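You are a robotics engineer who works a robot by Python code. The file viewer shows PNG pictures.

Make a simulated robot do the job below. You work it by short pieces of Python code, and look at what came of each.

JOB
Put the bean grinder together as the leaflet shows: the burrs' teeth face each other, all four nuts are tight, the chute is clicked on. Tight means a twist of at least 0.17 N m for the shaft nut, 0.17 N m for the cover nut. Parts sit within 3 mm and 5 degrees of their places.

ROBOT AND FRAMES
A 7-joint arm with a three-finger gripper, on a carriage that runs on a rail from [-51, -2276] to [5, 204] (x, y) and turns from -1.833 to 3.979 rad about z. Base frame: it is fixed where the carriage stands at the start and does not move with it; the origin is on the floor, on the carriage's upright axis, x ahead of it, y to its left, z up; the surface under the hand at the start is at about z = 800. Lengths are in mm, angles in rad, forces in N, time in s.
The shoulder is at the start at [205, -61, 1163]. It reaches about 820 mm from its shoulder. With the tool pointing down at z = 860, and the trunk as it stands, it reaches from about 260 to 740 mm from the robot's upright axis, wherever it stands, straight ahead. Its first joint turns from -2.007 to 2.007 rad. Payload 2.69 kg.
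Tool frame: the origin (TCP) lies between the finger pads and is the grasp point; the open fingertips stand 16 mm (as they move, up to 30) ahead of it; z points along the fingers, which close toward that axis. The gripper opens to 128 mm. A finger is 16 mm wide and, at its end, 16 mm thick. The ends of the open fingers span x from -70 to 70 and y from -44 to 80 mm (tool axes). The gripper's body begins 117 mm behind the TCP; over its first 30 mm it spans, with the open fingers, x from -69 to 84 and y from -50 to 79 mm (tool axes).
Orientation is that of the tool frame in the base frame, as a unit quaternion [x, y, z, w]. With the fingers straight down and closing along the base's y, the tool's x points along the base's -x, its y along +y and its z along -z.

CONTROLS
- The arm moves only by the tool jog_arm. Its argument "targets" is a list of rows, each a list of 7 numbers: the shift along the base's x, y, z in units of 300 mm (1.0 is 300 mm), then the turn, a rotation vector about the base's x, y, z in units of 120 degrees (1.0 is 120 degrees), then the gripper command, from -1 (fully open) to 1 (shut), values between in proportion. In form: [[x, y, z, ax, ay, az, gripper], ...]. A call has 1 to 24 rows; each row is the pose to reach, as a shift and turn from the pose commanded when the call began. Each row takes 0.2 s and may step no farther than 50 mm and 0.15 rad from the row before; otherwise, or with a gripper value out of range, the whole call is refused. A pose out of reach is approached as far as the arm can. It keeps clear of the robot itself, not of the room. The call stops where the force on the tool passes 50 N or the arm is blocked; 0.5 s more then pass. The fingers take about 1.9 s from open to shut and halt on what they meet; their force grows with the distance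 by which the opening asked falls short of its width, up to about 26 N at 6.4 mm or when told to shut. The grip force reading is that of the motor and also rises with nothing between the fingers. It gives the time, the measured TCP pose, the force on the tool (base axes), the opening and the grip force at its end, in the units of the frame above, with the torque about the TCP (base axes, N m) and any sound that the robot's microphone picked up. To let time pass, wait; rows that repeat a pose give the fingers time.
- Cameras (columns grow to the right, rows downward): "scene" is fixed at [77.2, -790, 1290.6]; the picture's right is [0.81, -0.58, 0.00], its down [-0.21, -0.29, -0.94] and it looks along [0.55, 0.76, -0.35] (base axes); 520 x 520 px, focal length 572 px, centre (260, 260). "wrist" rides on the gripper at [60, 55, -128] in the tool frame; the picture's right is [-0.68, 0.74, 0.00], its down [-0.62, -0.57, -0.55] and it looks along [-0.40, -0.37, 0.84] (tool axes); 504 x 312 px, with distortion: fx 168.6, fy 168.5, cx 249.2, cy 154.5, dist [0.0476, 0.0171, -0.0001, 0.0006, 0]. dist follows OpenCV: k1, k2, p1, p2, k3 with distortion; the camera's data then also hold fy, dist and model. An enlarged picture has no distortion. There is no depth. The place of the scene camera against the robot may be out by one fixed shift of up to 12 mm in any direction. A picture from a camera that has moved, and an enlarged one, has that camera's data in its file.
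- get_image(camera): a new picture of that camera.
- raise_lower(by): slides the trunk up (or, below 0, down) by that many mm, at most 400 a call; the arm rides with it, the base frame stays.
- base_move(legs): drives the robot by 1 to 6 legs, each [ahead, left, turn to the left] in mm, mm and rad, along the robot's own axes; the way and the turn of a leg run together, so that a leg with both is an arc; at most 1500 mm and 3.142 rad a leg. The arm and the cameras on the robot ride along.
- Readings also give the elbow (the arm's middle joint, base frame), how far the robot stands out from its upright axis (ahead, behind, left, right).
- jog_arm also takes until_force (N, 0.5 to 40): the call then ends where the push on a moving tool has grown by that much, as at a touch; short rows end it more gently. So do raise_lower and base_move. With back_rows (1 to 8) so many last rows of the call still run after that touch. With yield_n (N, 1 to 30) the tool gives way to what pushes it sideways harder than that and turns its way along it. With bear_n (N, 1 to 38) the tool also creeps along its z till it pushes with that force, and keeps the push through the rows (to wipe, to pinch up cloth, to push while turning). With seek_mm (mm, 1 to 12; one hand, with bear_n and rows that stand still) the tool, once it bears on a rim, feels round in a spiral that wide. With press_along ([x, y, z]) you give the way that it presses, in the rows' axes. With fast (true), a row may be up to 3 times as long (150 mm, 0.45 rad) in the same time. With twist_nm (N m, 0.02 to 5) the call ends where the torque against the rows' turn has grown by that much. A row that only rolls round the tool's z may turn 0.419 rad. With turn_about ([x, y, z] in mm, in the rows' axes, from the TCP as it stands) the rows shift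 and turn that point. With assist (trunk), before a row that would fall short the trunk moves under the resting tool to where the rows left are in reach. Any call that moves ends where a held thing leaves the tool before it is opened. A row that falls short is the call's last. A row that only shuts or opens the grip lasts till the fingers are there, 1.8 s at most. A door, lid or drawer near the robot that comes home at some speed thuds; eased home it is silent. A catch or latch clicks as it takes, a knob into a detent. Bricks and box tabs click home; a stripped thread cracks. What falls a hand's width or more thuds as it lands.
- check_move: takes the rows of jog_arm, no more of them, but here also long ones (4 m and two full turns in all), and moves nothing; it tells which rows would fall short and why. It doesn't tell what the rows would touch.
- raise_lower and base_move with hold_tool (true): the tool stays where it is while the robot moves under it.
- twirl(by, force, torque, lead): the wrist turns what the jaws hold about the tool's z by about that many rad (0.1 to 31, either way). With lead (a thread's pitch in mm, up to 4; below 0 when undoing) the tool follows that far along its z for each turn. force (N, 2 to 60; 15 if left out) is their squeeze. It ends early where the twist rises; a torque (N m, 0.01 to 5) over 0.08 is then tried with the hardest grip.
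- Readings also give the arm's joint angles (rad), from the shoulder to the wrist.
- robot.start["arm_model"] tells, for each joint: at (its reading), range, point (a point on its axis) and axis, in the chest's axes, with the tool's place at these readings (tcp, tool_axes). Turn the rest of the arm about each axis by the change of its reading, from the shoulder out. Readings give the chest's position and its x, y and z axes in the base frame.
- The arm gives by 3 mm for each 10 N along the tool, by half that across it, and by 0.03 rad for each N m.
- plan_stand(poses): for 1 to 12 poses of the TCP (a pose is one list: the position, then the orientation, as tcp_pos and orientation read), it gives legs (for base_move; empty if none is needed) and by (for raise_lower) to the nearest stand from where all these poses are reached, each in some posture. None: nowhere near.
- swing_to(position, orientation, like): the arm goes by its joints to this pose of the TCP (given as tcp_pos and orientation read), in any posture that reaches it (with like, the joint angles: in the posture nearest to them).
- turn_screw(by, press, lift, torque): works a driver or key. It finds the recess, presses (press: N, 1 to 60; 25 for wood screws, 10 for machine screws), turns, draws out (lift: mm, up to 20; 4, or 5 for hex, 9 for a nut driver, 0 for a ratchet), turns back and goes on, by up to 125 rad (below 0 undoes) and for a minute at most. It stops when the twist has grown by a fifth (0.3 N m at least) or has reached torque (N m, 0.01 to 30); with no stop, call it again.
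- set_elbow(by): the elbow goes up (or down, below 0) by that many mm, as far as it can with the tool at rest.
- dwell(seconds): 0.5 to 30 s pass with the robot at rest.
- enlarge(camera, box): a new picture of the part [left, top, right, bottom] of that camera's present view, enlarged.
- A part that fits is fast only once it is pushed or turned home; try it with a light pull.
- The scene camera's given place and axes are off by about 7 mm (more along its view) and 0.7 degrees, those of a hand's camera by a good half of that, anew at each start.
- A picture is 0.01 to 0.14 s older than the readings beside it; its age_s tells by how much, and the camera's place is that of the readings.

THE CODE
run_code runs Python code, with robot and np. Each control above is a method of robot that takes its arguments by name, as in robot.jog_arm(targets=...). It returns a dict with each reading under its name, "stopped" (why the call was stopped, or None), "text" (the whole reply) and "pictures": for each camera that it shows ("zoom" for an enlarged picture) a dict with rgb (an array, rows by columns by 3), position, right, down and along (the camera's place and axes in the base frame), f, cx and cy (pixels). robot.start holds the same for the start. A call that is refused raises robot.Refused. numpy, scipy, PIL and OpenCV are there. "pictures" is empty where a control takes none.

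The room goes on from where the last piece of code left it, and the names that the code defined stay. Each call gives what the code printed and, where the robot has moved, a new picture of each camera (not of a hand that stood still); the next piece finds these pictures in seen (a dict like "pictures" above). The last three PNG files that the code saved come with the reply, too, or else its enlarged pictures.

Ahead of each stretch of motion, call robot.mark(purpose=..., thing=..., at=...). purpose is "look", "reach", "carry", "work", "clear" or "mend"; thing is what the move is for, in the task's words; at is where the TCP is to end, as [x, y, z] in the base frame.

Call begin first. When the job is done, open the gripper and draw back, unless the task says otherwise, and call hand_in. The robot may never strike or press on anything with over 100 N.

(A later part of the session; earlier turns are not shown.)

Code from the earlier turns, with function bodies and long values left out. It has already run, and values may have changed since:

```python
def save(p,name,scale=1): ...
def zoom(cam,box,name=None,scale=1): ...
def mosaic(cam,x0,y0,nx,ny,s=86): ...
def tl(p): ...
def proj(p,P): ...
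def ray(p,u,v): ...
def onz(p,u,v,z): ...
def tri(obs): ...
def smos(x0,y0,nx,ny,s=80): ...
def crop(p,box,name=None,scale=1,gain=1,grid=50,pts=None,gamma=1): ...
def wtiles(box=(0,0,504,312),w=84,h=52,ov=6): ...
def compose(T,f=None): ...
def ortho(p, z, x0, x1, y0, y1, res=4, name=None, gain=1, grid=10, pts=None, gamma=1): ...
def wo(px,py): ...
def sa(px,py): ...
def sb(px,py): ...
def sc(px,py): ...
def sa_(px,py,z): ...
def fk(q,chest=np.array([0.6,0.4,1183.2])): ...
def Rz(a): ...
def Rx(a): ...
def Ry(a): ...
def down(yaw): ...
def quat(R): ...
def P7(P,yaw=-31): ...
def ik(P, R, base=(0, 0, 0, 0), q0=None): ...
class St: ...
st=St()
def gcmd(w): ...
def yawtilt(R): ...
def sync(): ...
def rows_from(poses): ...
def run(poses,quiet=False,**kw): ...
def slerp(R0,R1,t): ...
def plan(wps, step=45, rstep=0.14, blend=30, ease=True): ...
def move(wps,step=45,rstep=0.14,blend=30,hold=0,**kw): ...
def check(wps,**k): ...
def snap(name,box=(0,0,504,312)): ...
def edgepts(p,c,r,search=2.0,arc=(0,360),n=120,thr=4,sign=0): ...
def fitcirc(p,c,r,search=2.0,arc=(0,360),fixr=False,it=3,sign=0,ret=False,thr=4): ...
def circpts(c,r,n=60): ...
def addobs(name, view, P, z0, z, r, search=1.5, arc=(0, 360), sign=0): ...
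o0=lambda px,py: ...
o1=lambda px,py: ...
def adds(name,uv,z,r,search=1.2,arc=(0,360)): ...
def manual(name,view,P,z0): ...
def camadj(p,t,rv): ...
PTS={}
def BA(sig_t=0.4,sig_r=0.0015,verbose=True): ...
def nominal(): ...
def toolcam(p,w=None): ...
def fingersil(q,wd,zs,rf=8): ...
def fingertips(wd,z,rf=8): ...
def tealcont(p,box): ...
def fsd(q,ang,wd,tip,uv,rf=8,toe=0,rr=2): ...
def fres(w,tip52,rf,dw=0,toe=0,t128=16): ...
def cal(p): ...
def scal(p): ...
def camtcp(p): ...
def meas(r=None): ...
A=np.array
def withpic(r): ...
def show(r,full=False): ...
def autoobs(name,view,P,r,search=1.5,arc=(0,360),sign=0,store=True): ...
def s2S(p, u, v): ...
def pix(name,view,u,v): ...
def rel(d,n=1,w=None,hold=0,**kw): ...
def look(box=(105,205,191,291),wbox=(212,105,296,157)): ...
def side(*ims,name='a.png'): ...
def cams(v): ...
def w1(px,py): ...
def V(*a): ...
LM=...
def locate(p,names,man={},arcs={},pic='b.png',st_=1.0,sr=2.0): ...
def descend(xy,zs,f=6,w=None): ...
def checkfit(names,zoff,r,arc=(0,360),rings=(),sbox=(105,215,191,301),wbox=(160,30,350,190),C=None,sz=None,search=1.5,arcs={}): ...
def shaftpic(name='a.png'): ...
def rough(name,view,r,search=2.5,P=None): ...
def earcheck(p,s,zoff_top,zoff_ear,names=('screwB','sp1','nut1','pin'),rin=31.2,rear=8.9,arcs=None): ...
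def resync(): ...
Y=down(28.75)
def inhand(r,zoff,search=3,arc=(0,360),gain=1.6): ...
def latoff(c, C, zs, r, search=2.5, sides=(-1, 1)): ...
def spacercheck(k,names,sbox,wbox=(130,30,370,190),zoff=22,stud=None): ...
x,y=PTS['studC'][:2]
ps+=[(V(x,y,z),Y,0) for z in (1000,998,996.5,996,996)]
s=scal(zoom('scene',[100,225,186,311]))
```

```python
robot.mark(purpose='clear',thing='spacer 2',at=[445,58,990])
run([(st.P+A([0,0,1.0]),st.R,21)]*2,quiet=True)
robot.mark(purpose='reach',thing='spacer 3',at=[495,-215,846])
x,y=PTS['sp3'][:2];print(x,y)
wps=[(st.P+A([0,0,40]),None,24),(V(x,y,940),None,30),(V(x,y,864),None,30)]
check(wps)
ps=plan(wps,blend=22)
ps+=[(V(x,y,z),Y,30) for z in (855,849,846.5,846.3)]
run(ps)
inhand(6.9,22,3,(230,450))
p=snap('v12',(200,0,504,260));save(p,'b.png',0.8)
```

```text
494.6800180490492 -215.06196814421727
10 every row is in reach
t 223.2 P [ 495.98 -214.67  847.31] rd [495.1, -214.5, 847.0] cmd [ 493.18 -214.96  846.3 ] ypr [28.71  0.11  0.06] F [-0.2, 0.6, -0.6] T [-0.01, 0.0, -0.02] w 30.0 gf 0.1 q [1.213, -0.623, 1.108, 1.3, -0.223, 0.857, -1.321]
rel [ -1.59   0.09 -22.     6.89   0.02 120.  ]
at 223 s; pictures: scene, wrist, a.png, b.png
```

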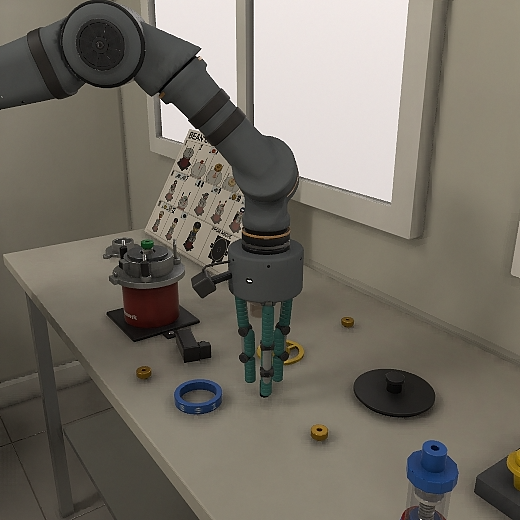

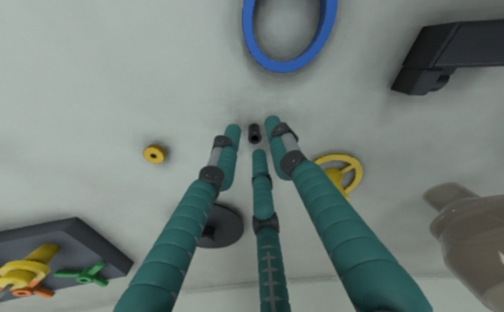

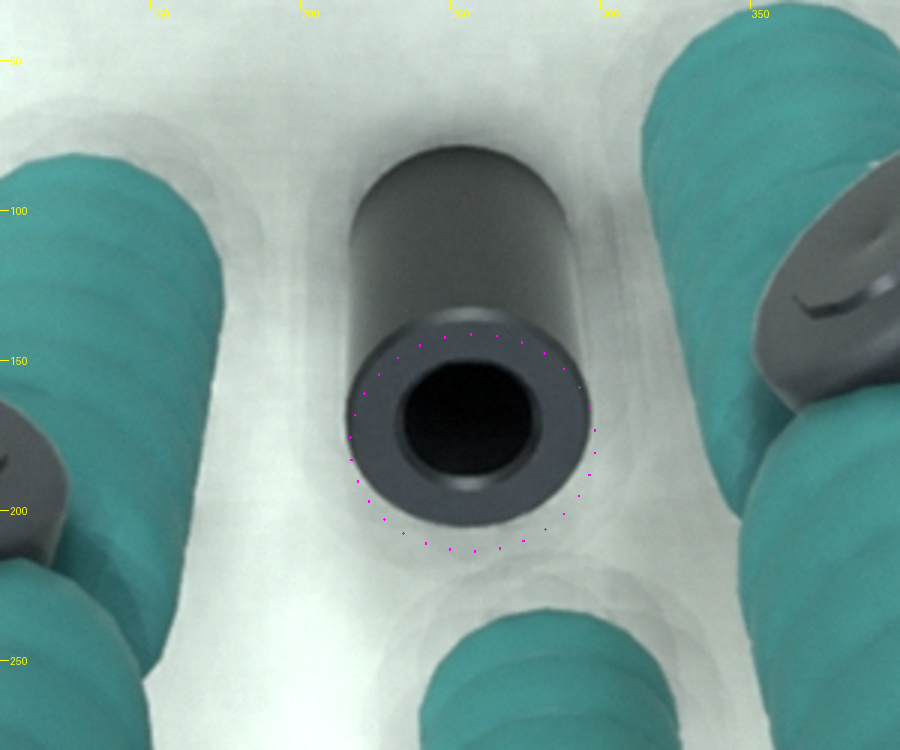

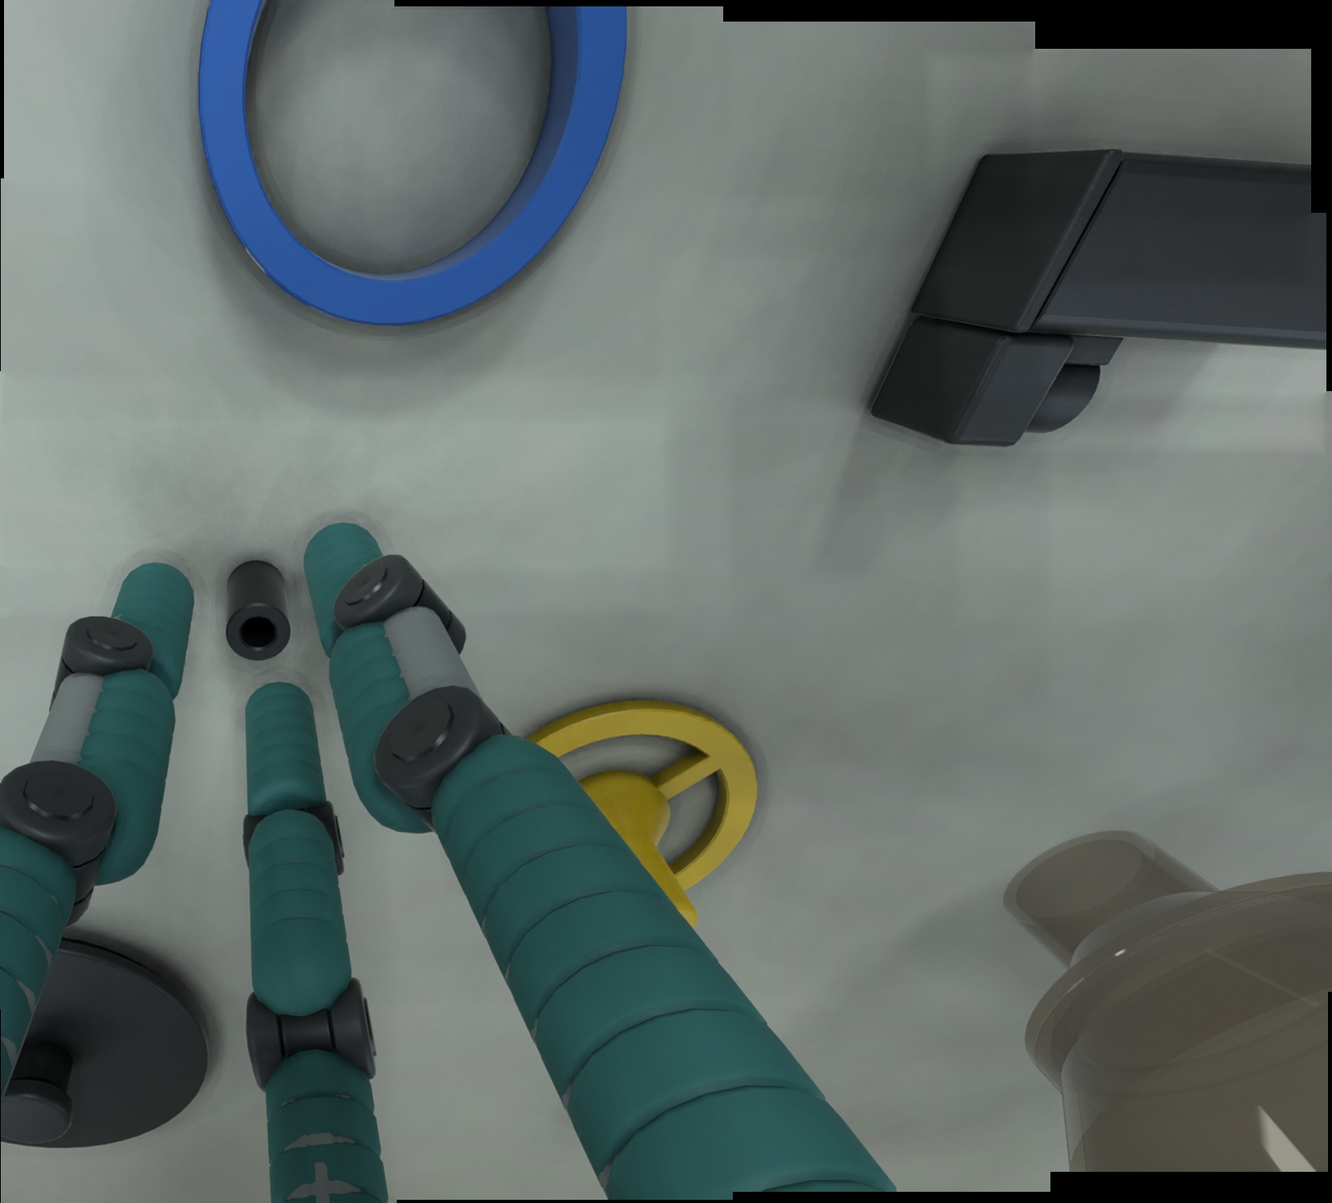

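```python
run([(st.P+A([-0.3,0,-0.3]),st.R,22),(st.P+A([-0.3,0,-0.3]),st.R,0)])
x,y=PTS['studA'][:2]
robot.mark(purpose='carry',thing='spacer 3',at=[525,102,958])
ps=plan([(V(494.7,-215,900),None,0),(V(515,-20,1018),None,0),(V(x,y,1018),None,0),(V(x,y,1004),None,0)],blend=35)
ps+=[(V(x,y,z),Y,0) for z in (1000,998,996.5,996,996)]
run(ps)
LM.pop('sp3',None)
e=spacercheck('A',['screwA','screwB','pin','studB','studC','nut1'],(130,195,216,281),(100,0,350,190))
```

```text
t 224.4 P [ 495.97 -214.64  846.8 ] rd [495.0, -213.2, 846.8] cmd [ 492.88 -214.96  846.  ] ypr [28.74  0.13  0.06] F [0.0, -0.5, 0.0] T [0.0, -0.03, 0.03] w 13.7 gf 25.3 q [1.213, -0.623, 1.11, 1.299, -0.223, 0.855, -1.321]
t 227.7 P [525.62 100.68 996.39] rd [524.4, 102.3, 997.2] cmd [523.5  101.83 996.  ] ypr [28.72  0.15  0.04] F [-0.8, 0.3, -0.9] T [-0.02, 0.02, 0.02] w 13.7 gf 25.8 q [0.99, -1.117, 0.546, 1.745, -0.262, 0.995, -0.646]
bad screwB None
located TCP [524.68 101.53 996.68] [28.65  0.18 -0.  ] adj [ 0.8  -0.7  -0.87  0.43 -1.37  0.53] {'screwA': 1.7, 'studB': 0.4, 'nut1': 0.2, 'pin': 3.5, 'studC': 0.4}
top hole [-1.5   0.18] [  3.7    0.04 120.  ]
bottom [-0.98  0.09] [ 6.9  0.  98. ]
scene lat [-1.75 -1.78] stud [0.11 0.08] [ 0.89 -0.46] wrist stud lat [0.47 0.32] [-0.18 -0.98]
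offset [-1.76  0.64] bottom z 950.1816362757337
at 228 s; pictures: scene, wrist, a.png
```

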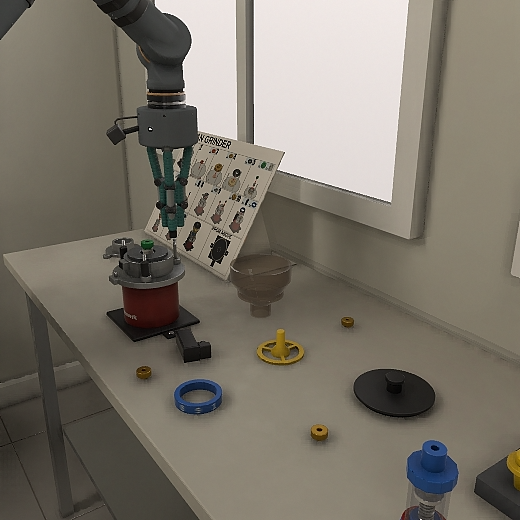

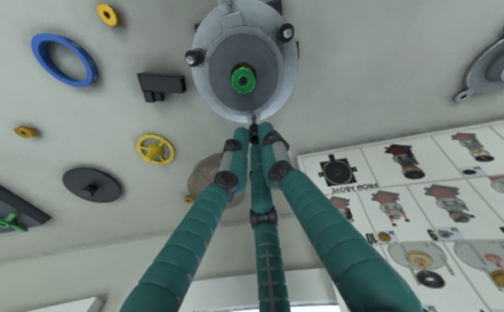

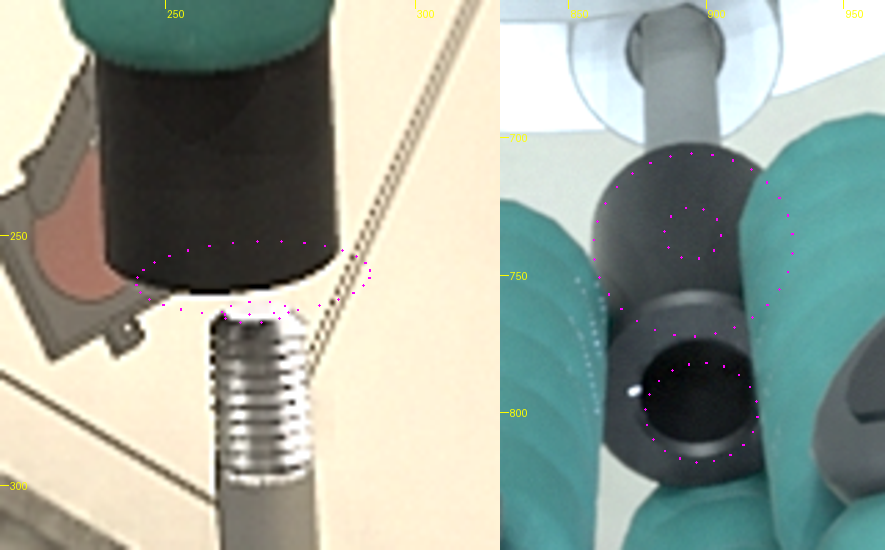

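```python
rel([1.3,-0.4,-1.8],1,hold=1)
e=spacercheck('A',['screwA','studB','studC','nut1'],(130,195,216,281),(100,0,350,190))
```

```text
t 228.3 P [526.38 101.87 994.99] rd [525.4, 102.7, 994.3] cmd [524.8  101.43 994.2 ] ypr [28.69  0.26  0.14] F [0.1, -0.6, 0.5] T [0.0, -0.01, 0.02] w 13.7 gf 26.0 q [0.986, -1.115, 0.555, 1.742, -0.26, 0.99, -0.644]
bad screwA [471.01  27.01 806.92   3.72   0.17  29.  ]
located TCP [526.33 101.96 994.51] [28.74  0.33  0.1 ] adj [ 0.13 -0.15  0.38  1.03 -0.3  -1.25] {'studC': 0.4, 'nut1': 0.2, 'studB': 0.3}
top hole [0.09 0.64] [  3.7    0.04 120.  ]
bottom [0.59 0.62] [ 6.9   0.04 98.  ]
scene lat [-0.31 -0.34] stud [0.11 0.08] [ 0.89 -0.46] wrist stud lat [ 0.11 -0.07] [-0.19 -0.98]
offset [-0.08  0.76] bottom z 948.0093908285335
at 228 s; pictures: scene, wrist, a.png
```

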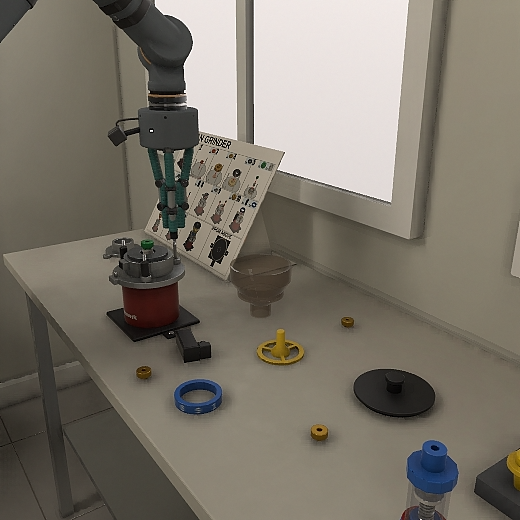

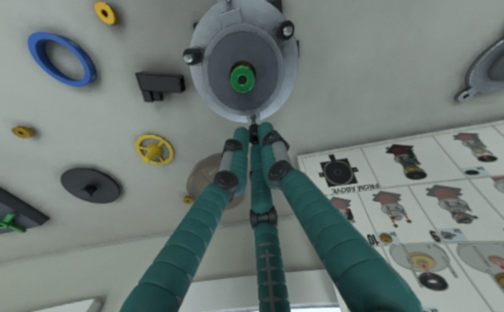

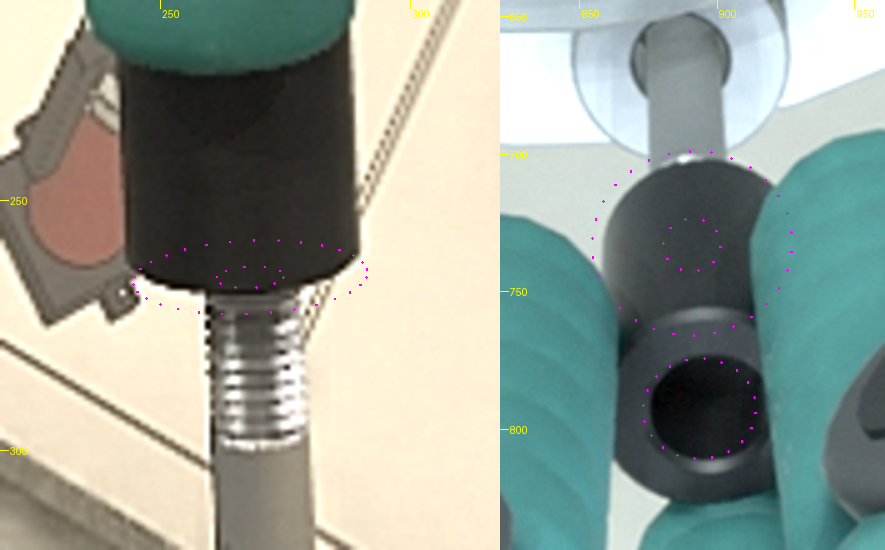

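```python
r=descend(st.P[:2]+A([0.0,-0.6]),[994,993,991.5,989.5,987,985,983,980,975,970,965,962,960,958.5,957],f=5)
s=scal(zoom('scene',[130,215,216,301]));crop(s,[120,50,420,330],'a.png',3,1.5)
```

```text
t 230.4 P [526.92  99.26 984.36] rd [525.1, 101.5, 984.2] cmd [524.8  100.83 984.28] ypr [28.74  0.15  0.11] F [-0.5, -0.2, 0.7] T [-0.03, 0.0, -0.01] w 13.7 gf 25.6 q [0.991, -1.115, 0.578, 1.749, -0.25, 0.953, -0.635]
    stopped in row 8: the force on the tool changed by as much as was asked; the commanded pose now lies on the row's line, as far along as the tool got
at 230 s; pictures: scene, wrist, a.png
```

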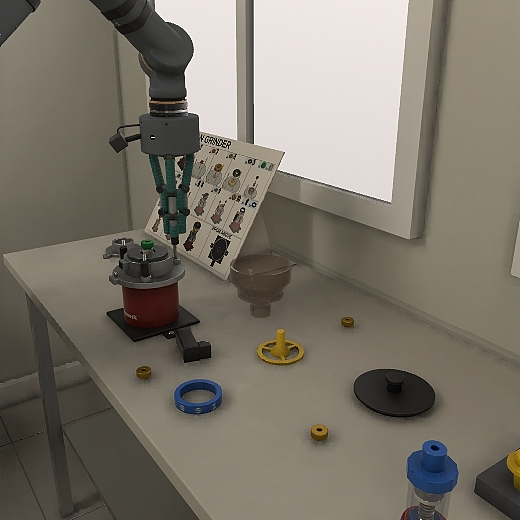

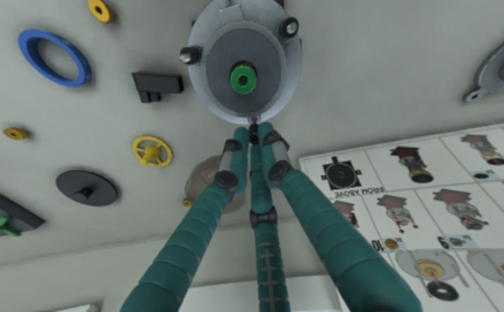

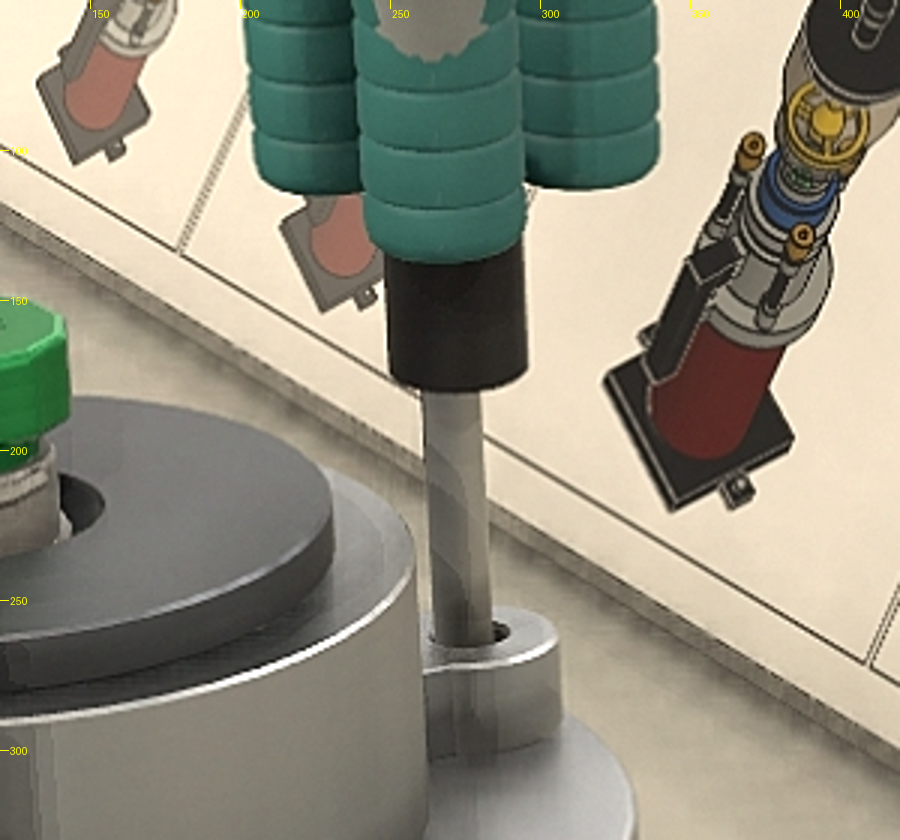

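```python
e=spacercheck('A',['studB','studC','nut1','green'],(130,205,216,291),(100,0,350,190))
if np.linalg.norm(e)<1.6:
    r=descend(st.P[:2]-0.8*e,[984.8,984.3,983,981.5,979,975,970,965,962,960,958.5,957],f=5)
s=scal(zoom('scene',[130,215,216,301]));crop(s,[120,50,420,330],'b.png',3,1.5)
```

```text
located TCP [527.15 100.54 983.45] [28.77  0.28  0.03] adj [ 1.49 -0.26  0.71  1.99 -1.25 -1.43] {'nut1': 0.3, 'green': 0.9, 'studB': 0.3, 'studC': 0.7}
top hole [ 0.91 -0.78] [  3.75   0.05 109.  ]
bottom [ 1.38 -0.86] [ 6.9  0.  99. ]
scene lat [1.01 0.98] stud [0.11 0.08] [ 0.89 -0.46] wrist stud lat [0.29 0.17] [-0.17 -0.99]
offset [ 0.74 -0.52] bottom z 936.9475527020144
t 232.0 P [526.79  99.39 984.44] rd [524.8, 101.6, 984.3] cmd [524.21 101.25 984.37] ypr [28.75  0.16  0.12] F [-0.2, -0.2, -0.6] T [0.04, 0.03, 0.0] w 13.7 gf 25.6 q [0.99, -1.115, 0.578, 1.751, -0.25, 0.951, -0.635]
    stopped in row 5: the force on the tool changed by as much as was asked; the commanded pose now lies on the row's line, as far along as the tool got
at 232 s; pictures: scene, wrist, a.png, b.png
```

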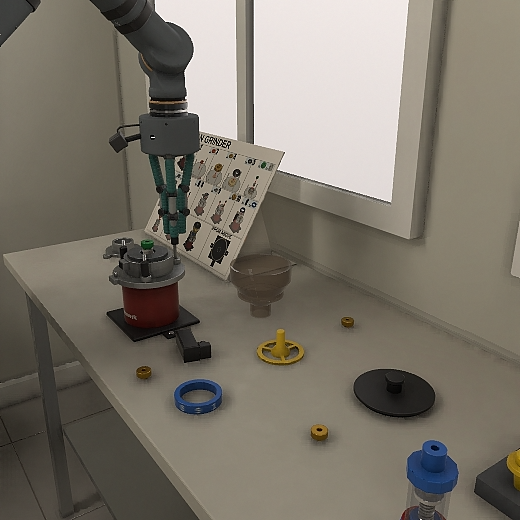

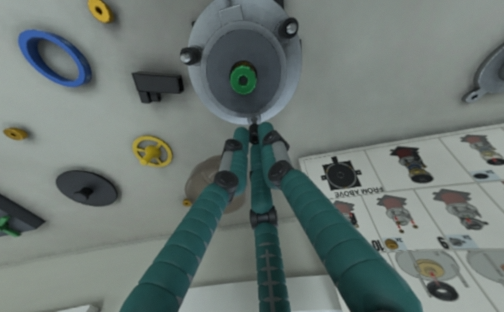

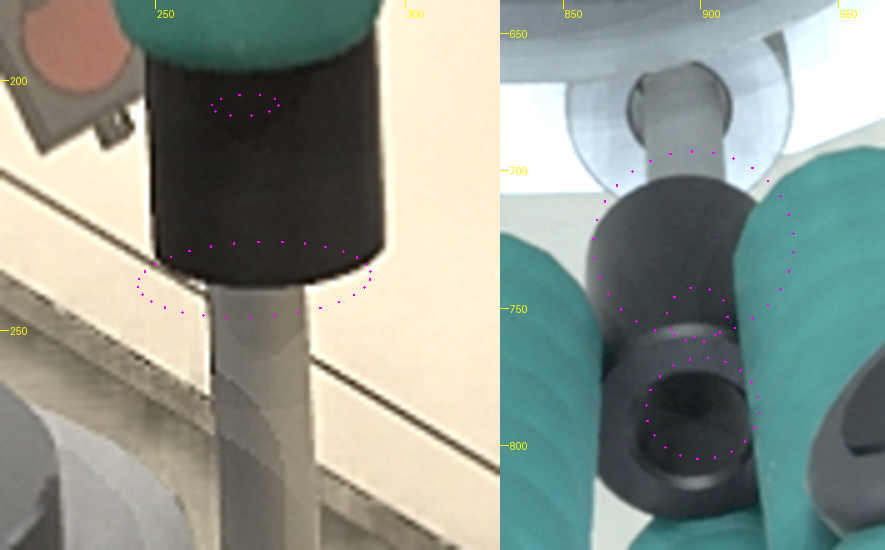

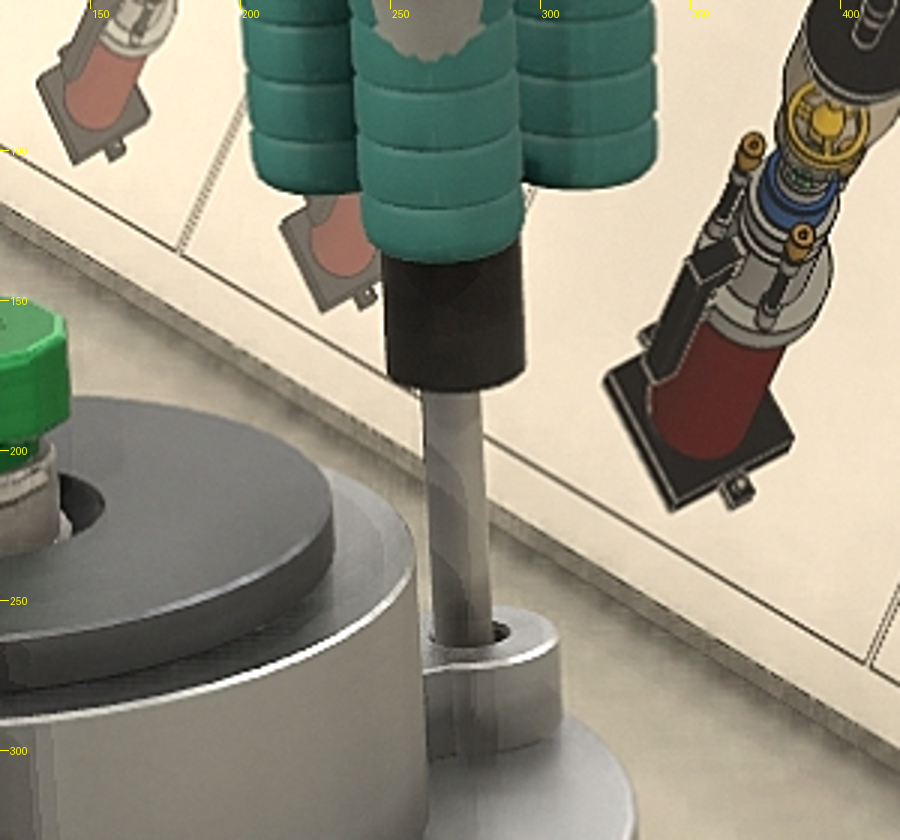

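```python
r=descend(st.P[:2]+A([-0.45,0.45]),[985.3,985.3,984.3,983,981.5,979,975,970,965,962,960,958.5,957],f=5)
s=scal(zoom('scene',[130,215,216,301]));crop(s,[120,50,420,330],'b.png',3,1.5)
```

```text
t 233.8 P [527.18 101.13 983.63] rd [525.5, 102.7, 984.0] cmd [523.76 101.7  983.81] ypr [28.7   0.11  0.07] F [0.6, 0.3, -0.2] T [0.0, 0.0, -0.03] w 13.7 gf 25.4 q [0.988, -1.115, 0.576, 1.754, -0.248, 0.949, -0.632]
    stopped in row 6: the force on the tool changed by as much as was asked; the commanded pose now lies on the row's line, as far along as the tool got
at 234 s; pictures: scene, wrist, b.png
```

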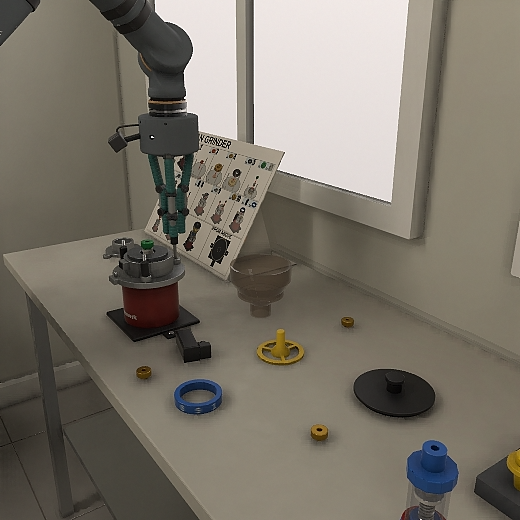

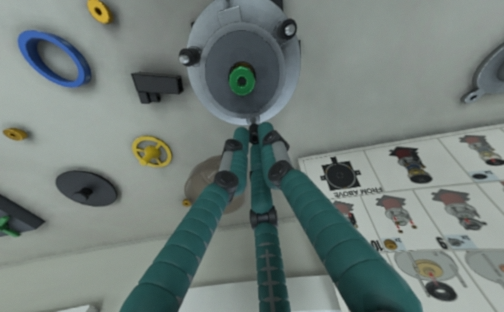

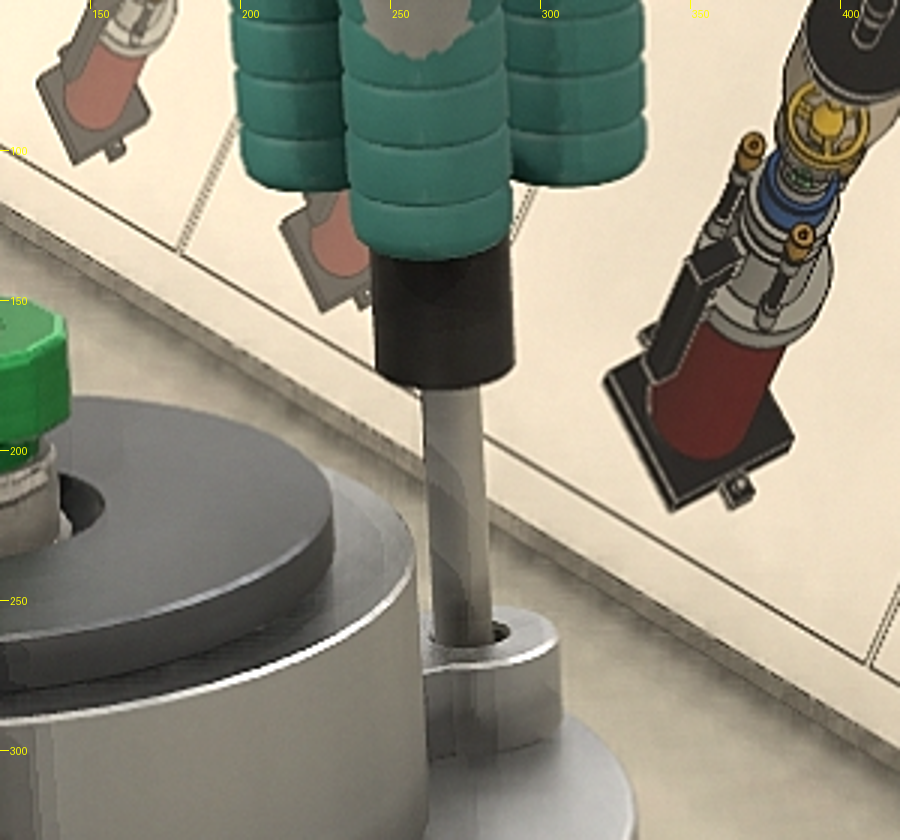

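```python
r=run([(st.P,st.R,0)]*3,bear_n=5,seek_mm=1.0)
s=scal(zoom('scene',[130,215,216,301]));crop(s,[120,50,420,330],'b.png',3,1.5)
```

```text
t 243.2 P [528.02 101.13 956.21] rd [526.3, 102.3, 956.3] cmd [526.3 102.3 956.3] ypr [28.73  0.2   0.05] F [-1.3, 0.4, -0.4] T [0.01, 0.0, -0.02] w 13.7 gf 25.2 q [0.988, -1.117, 0.639, 1.777, -0.222, 0.85, -0.602]
    mean force: [-0.34, -0.19, 3.05]
    the tool went since the first touch: [0.4, -0.6, -27.9]
    stopped in row 3: it sank and bears again, or is held from two sides; the commanded pose is now the measured one
at 243 s; pictures: scene, wrist, b.png
```

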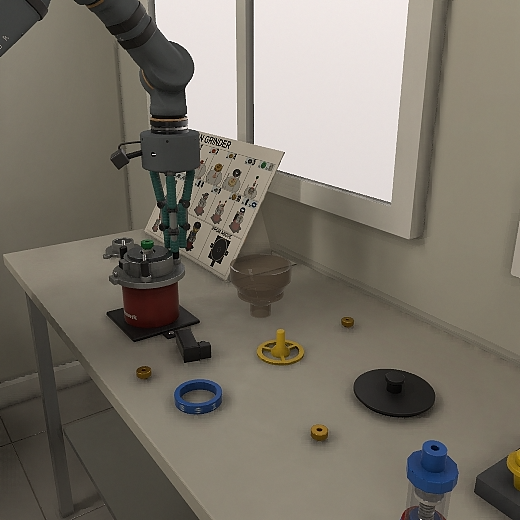

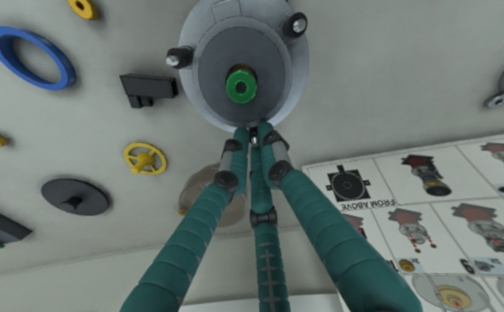

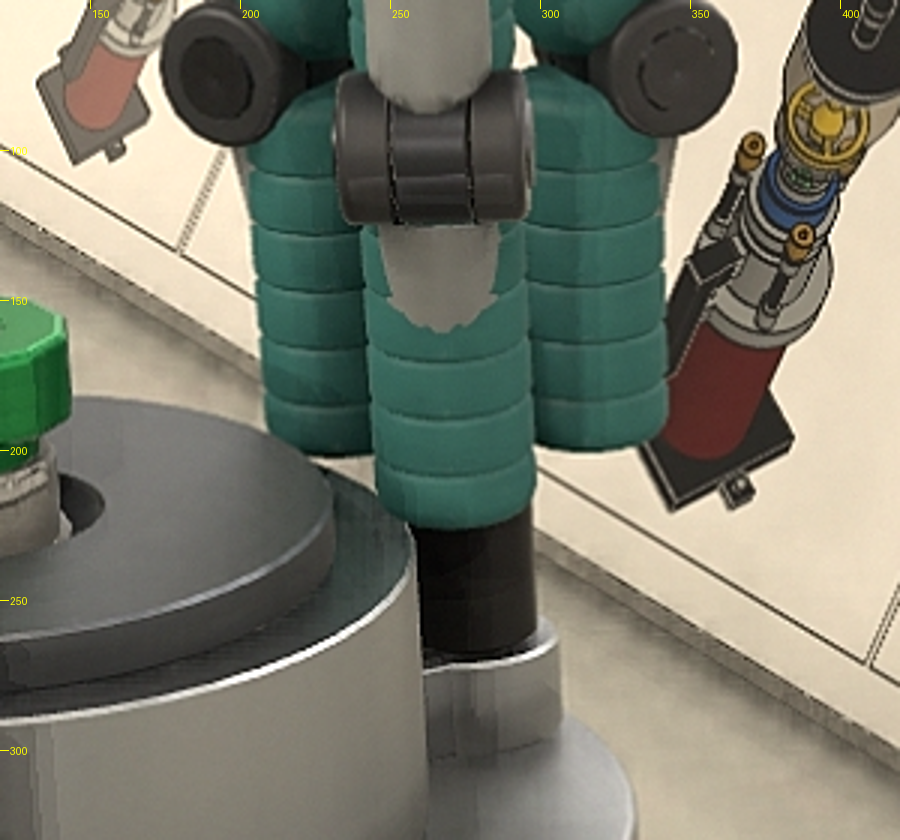

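```python
BIAS=A([0,0,0.]);resync()
robot.mark(purpose='clear',thing='spacer 3',at=[525,102,990])
run([(st.P+A([0,0,1.2]),st.R,21)]*2,quiet=True)
robot.mark(purpose='reach',thing='cover',at=[579,480,842])
x,y=579.4,480.3;Yp=down(-11.2)
wps=[(st.P+A([0,0,45]),Y,26),(V(560,330,985),down(0),60),(V(x,y,920),Yp,66),(V(x,y,862),None,66)]
check(wps)
ps=plan(wps,blend=25)
ps+=[(V(x,y,z),Yp,66) for z in (852,846,843,842)]
run(ps)
p=snap('v13',(170,50,350,210));c=cal(p);P,R=camtcp(p)
o=fitcirc(c,[P[0],P[1],826],19,3);print(o-np.r_[P,0,0,0])
ortho(c,808.5,505,655,410,560,res=6,name='a.png',gain=1.3,grid=10)
s=scal(zoom('scene',[105,215,191,301]));crop(s,[0,100,520,440],'b.png',2.5,1.4)
```

```text
13 every row is in reach
t 247.9 P [578.18 479.9  842.6 ] rd [578.1, 482.3, 841.8] cmd [579.4 480.3 842. ] ypr [-11.04   0.08  -0.24] F [-0.1, -0.2, -0.6] T [0.03, 0.0, 0.03] w 65.4 gf 0.0 q [0.155, -0.888, 1.21, 1.065, -0.276, 1.018, 0.651]
[  1.3   -0.25 -16.6   21.02   0.1  120.  ]
at 248 s; pictures: scene, wrist, a.png, b.png
```

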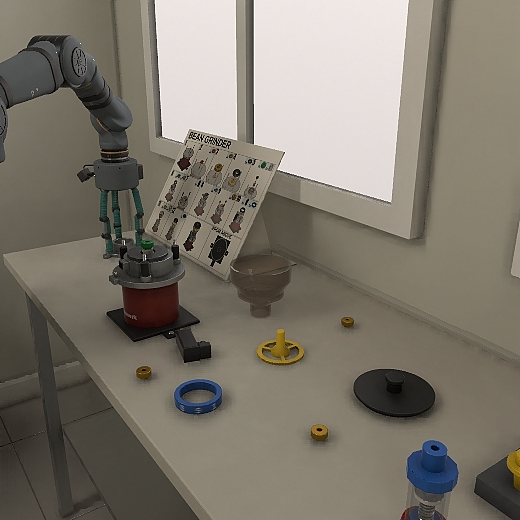

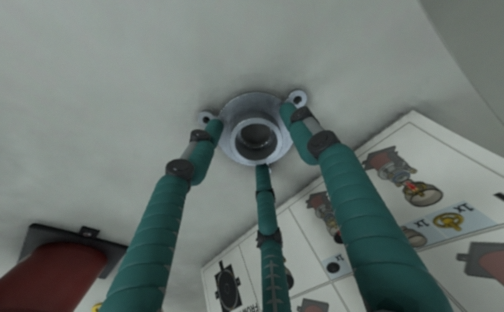

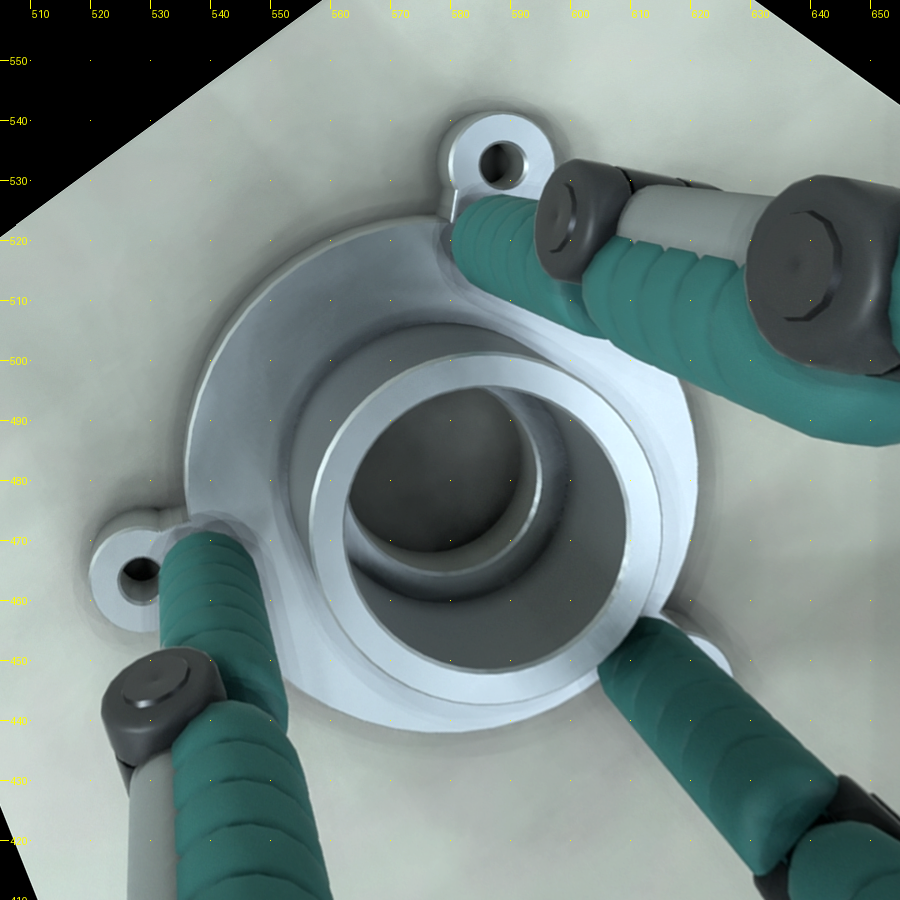

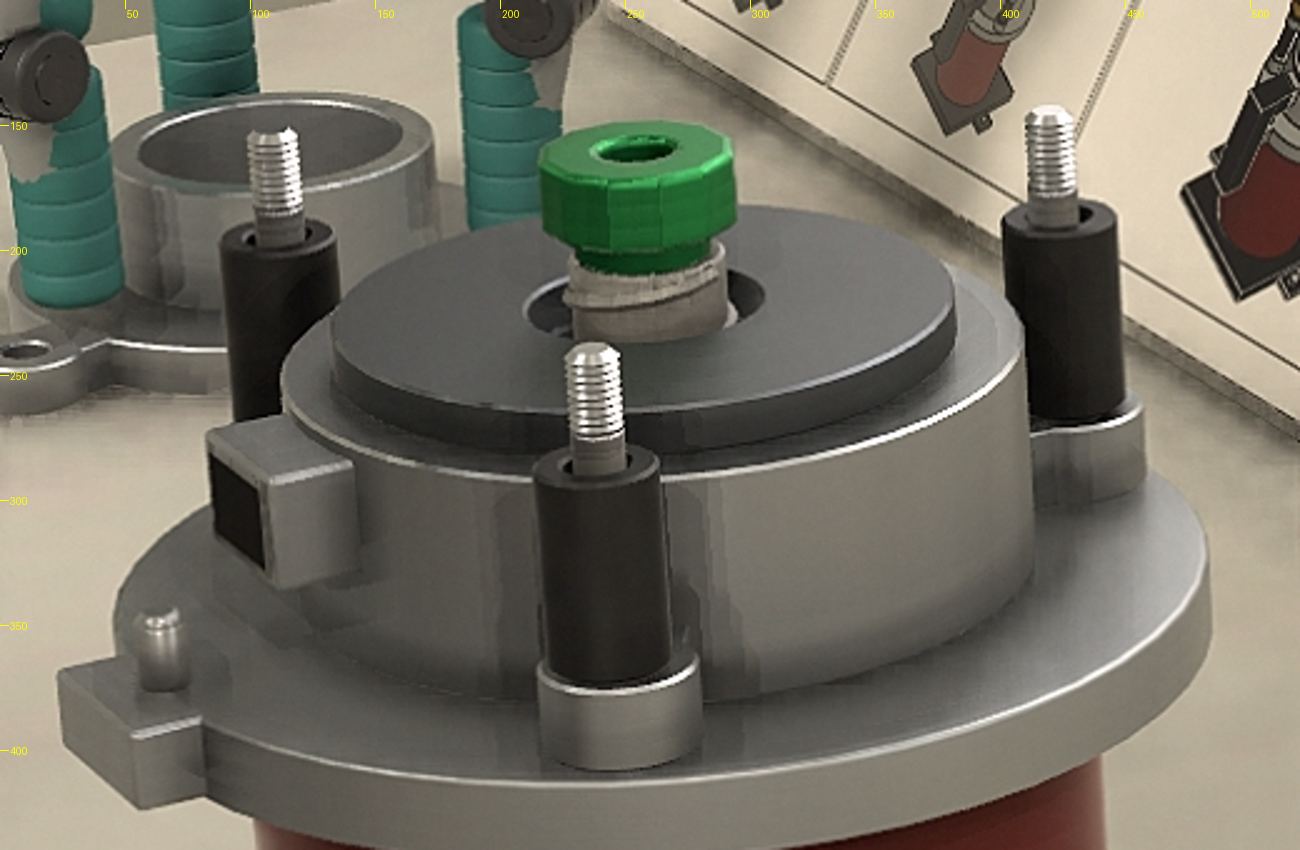

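```python
run([(st.P+A([0.6,0,0]),st.R,58),(st.P+A([0.6,0,0]),st.R,0)])
robot.mark(purpose='carry',thing='cover',at=[472,103,977])
Rt=down(28.5)
ps=plan([(V(579,478,900),None,0),(V(520,270,1020),down(15),0),(V(472,103,1020),Rt,0),(V(472,103,1003),None,0)],blend=35)
ps+=[(V(472,103,z),Rt,0) for z in (999,996,994,993,993)]
run(ps)
p=snap('v14',(100,20,340,200));s=scal(zoom('scene',[105,205,191,291]))
ARC2={'A':(-110,50),'B':(30,210),'C':(150,330)}
q=earcheck(p,s,16,33.7,arcs=ARC2,rear=8.6,rin=21,names=('screwB','nut1','pin'))
save(p,'c.png',0.8)
```

```text
t 249.3 P [580.02 479.47 842.5 ] rd [579.3, 480.8, 844.1] cmd [580.  480.3 842. ] ypr [-11.04   0.11  -0.25] F [-0.3, 0.2, 0.6] T [-0.07, -0.01, 0.0] w 51.3 gf 25.0 q [0.152, -0.881, 1.21, 1.061, -0.276, 1.021, 0.648]
t 253.2 P [473.56 101.89 991.79] rd [472.5, 104.3, 992.3] cmd [472. 103. 993.] ypr [28.27 -0.08 -0.22] F [-1.0, -0.1, -2.1] T [0.01, 0.01, -0.02] w 51.3 gf 25.8 q [1.019, -1.182, 0.424, 1.998, -0.223, 0.838, -0.55]
located TCP [472.75 103.25 992.97] [28.32  0.05 -0.16] adj [ 0.99  0.09 -1.61  2.4   0.69 -0.49] {'nut1': 0.2, 'pin': 0.2, 'screwB': 0.4}
bore [472.61 103.14 976.97  20.84   0.04 120.  ] [0.51 0.26]
A None None
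B [446.43 149.62 959.27   8.6    0.04 120.  ] [-0.39  0.34]
C [443.52  58.14 959.27   8.6    0.08 120.  ] [-1.3   0.51]
at 253 s; pictures: scene, wrist, a.png, b.png, c.png
```

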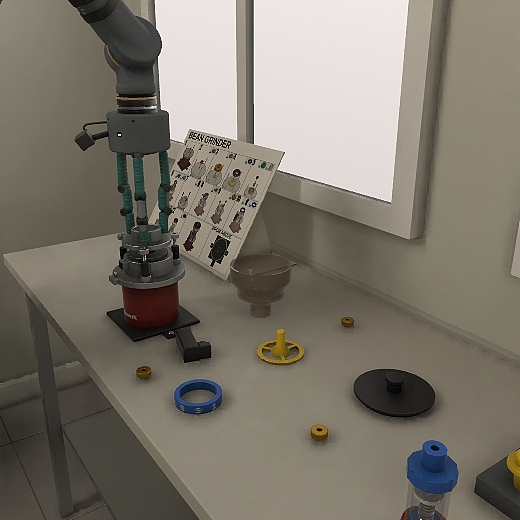

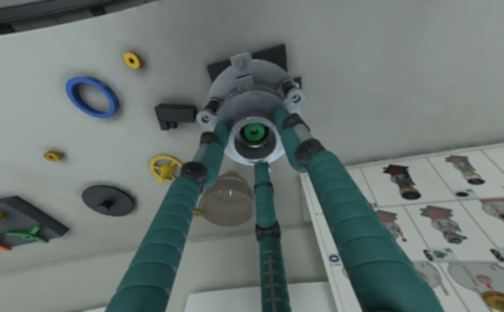

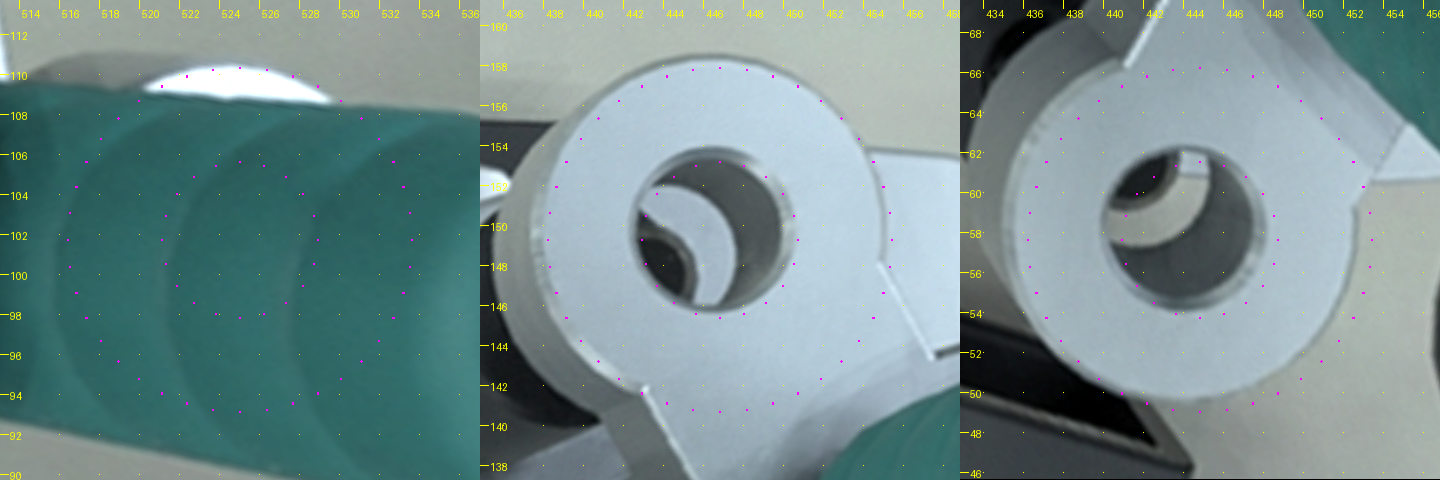

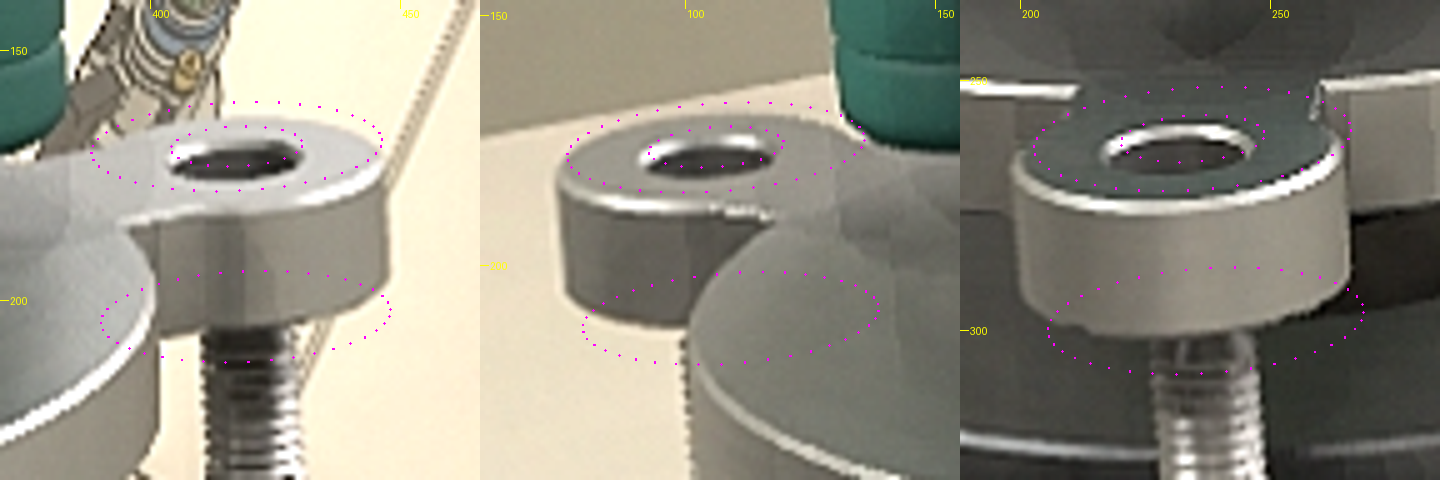

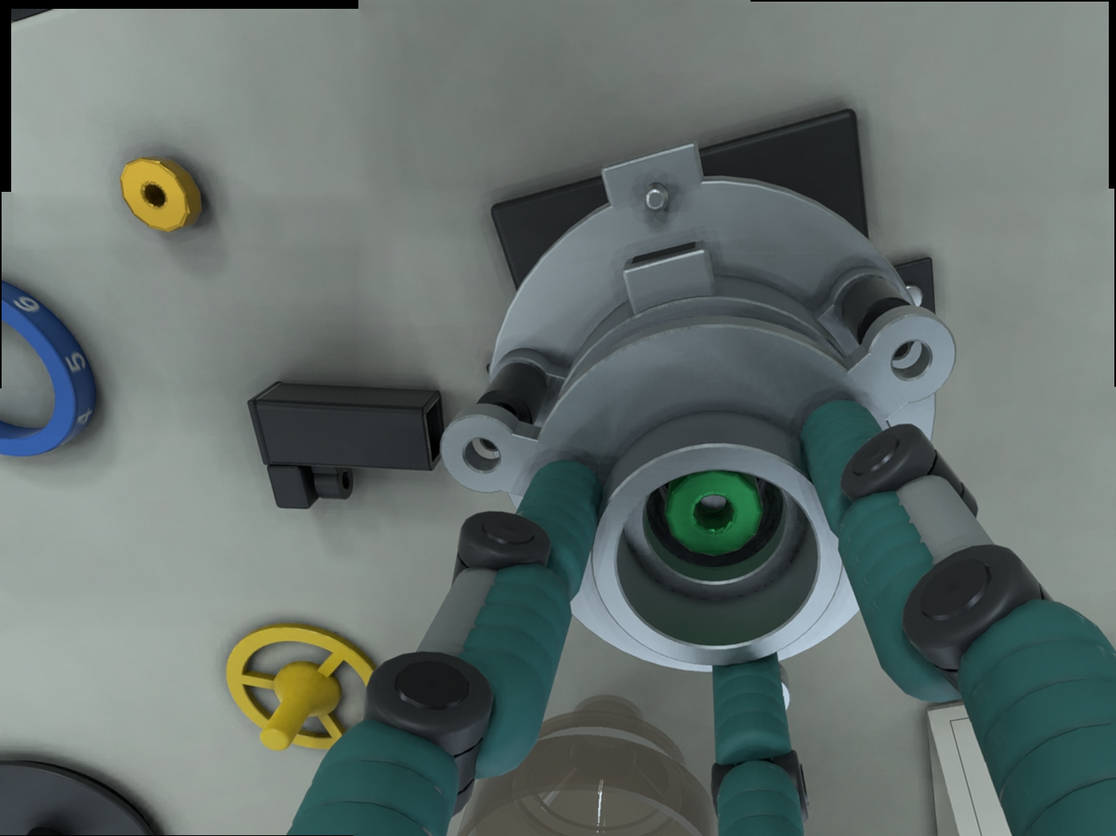

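```python
st_R=down(28.8)
xy=st.P[:2]+A([0.35,-0.25])
run([(A([*xy,992]),st_R,0)],quiet=True)
r=descend(xy,[991,989.5,988,986,984,982,980.5,979,977.5,976,974.5,973],f=7)
s=scal(zoom('scene',[105,215,191,301]));crop(s,[0,50,520,440],'b.png',2.5,1.4)
```

```text
t 256.2 P [472.29 102.05 981.79] rd [471.9, 103.3, 980.8] cmd [472.35 102.75 981.29] ypr [28.73 -0.16 -0.21] F [0.5, 0.2, 1.6] T [0.08, -0.1, -0.05] w 51.3 gf 25.6 q [1.082, -1.255, 0.475, 1.974, -0.215, 0.805, -0.539]
    stopped in row 11: the force on the tool changed by as much as was asked; the commanded pose now lies on the row's line, as far along as the tool got
at 256 s; pictures: scene, wrist, b.png
```

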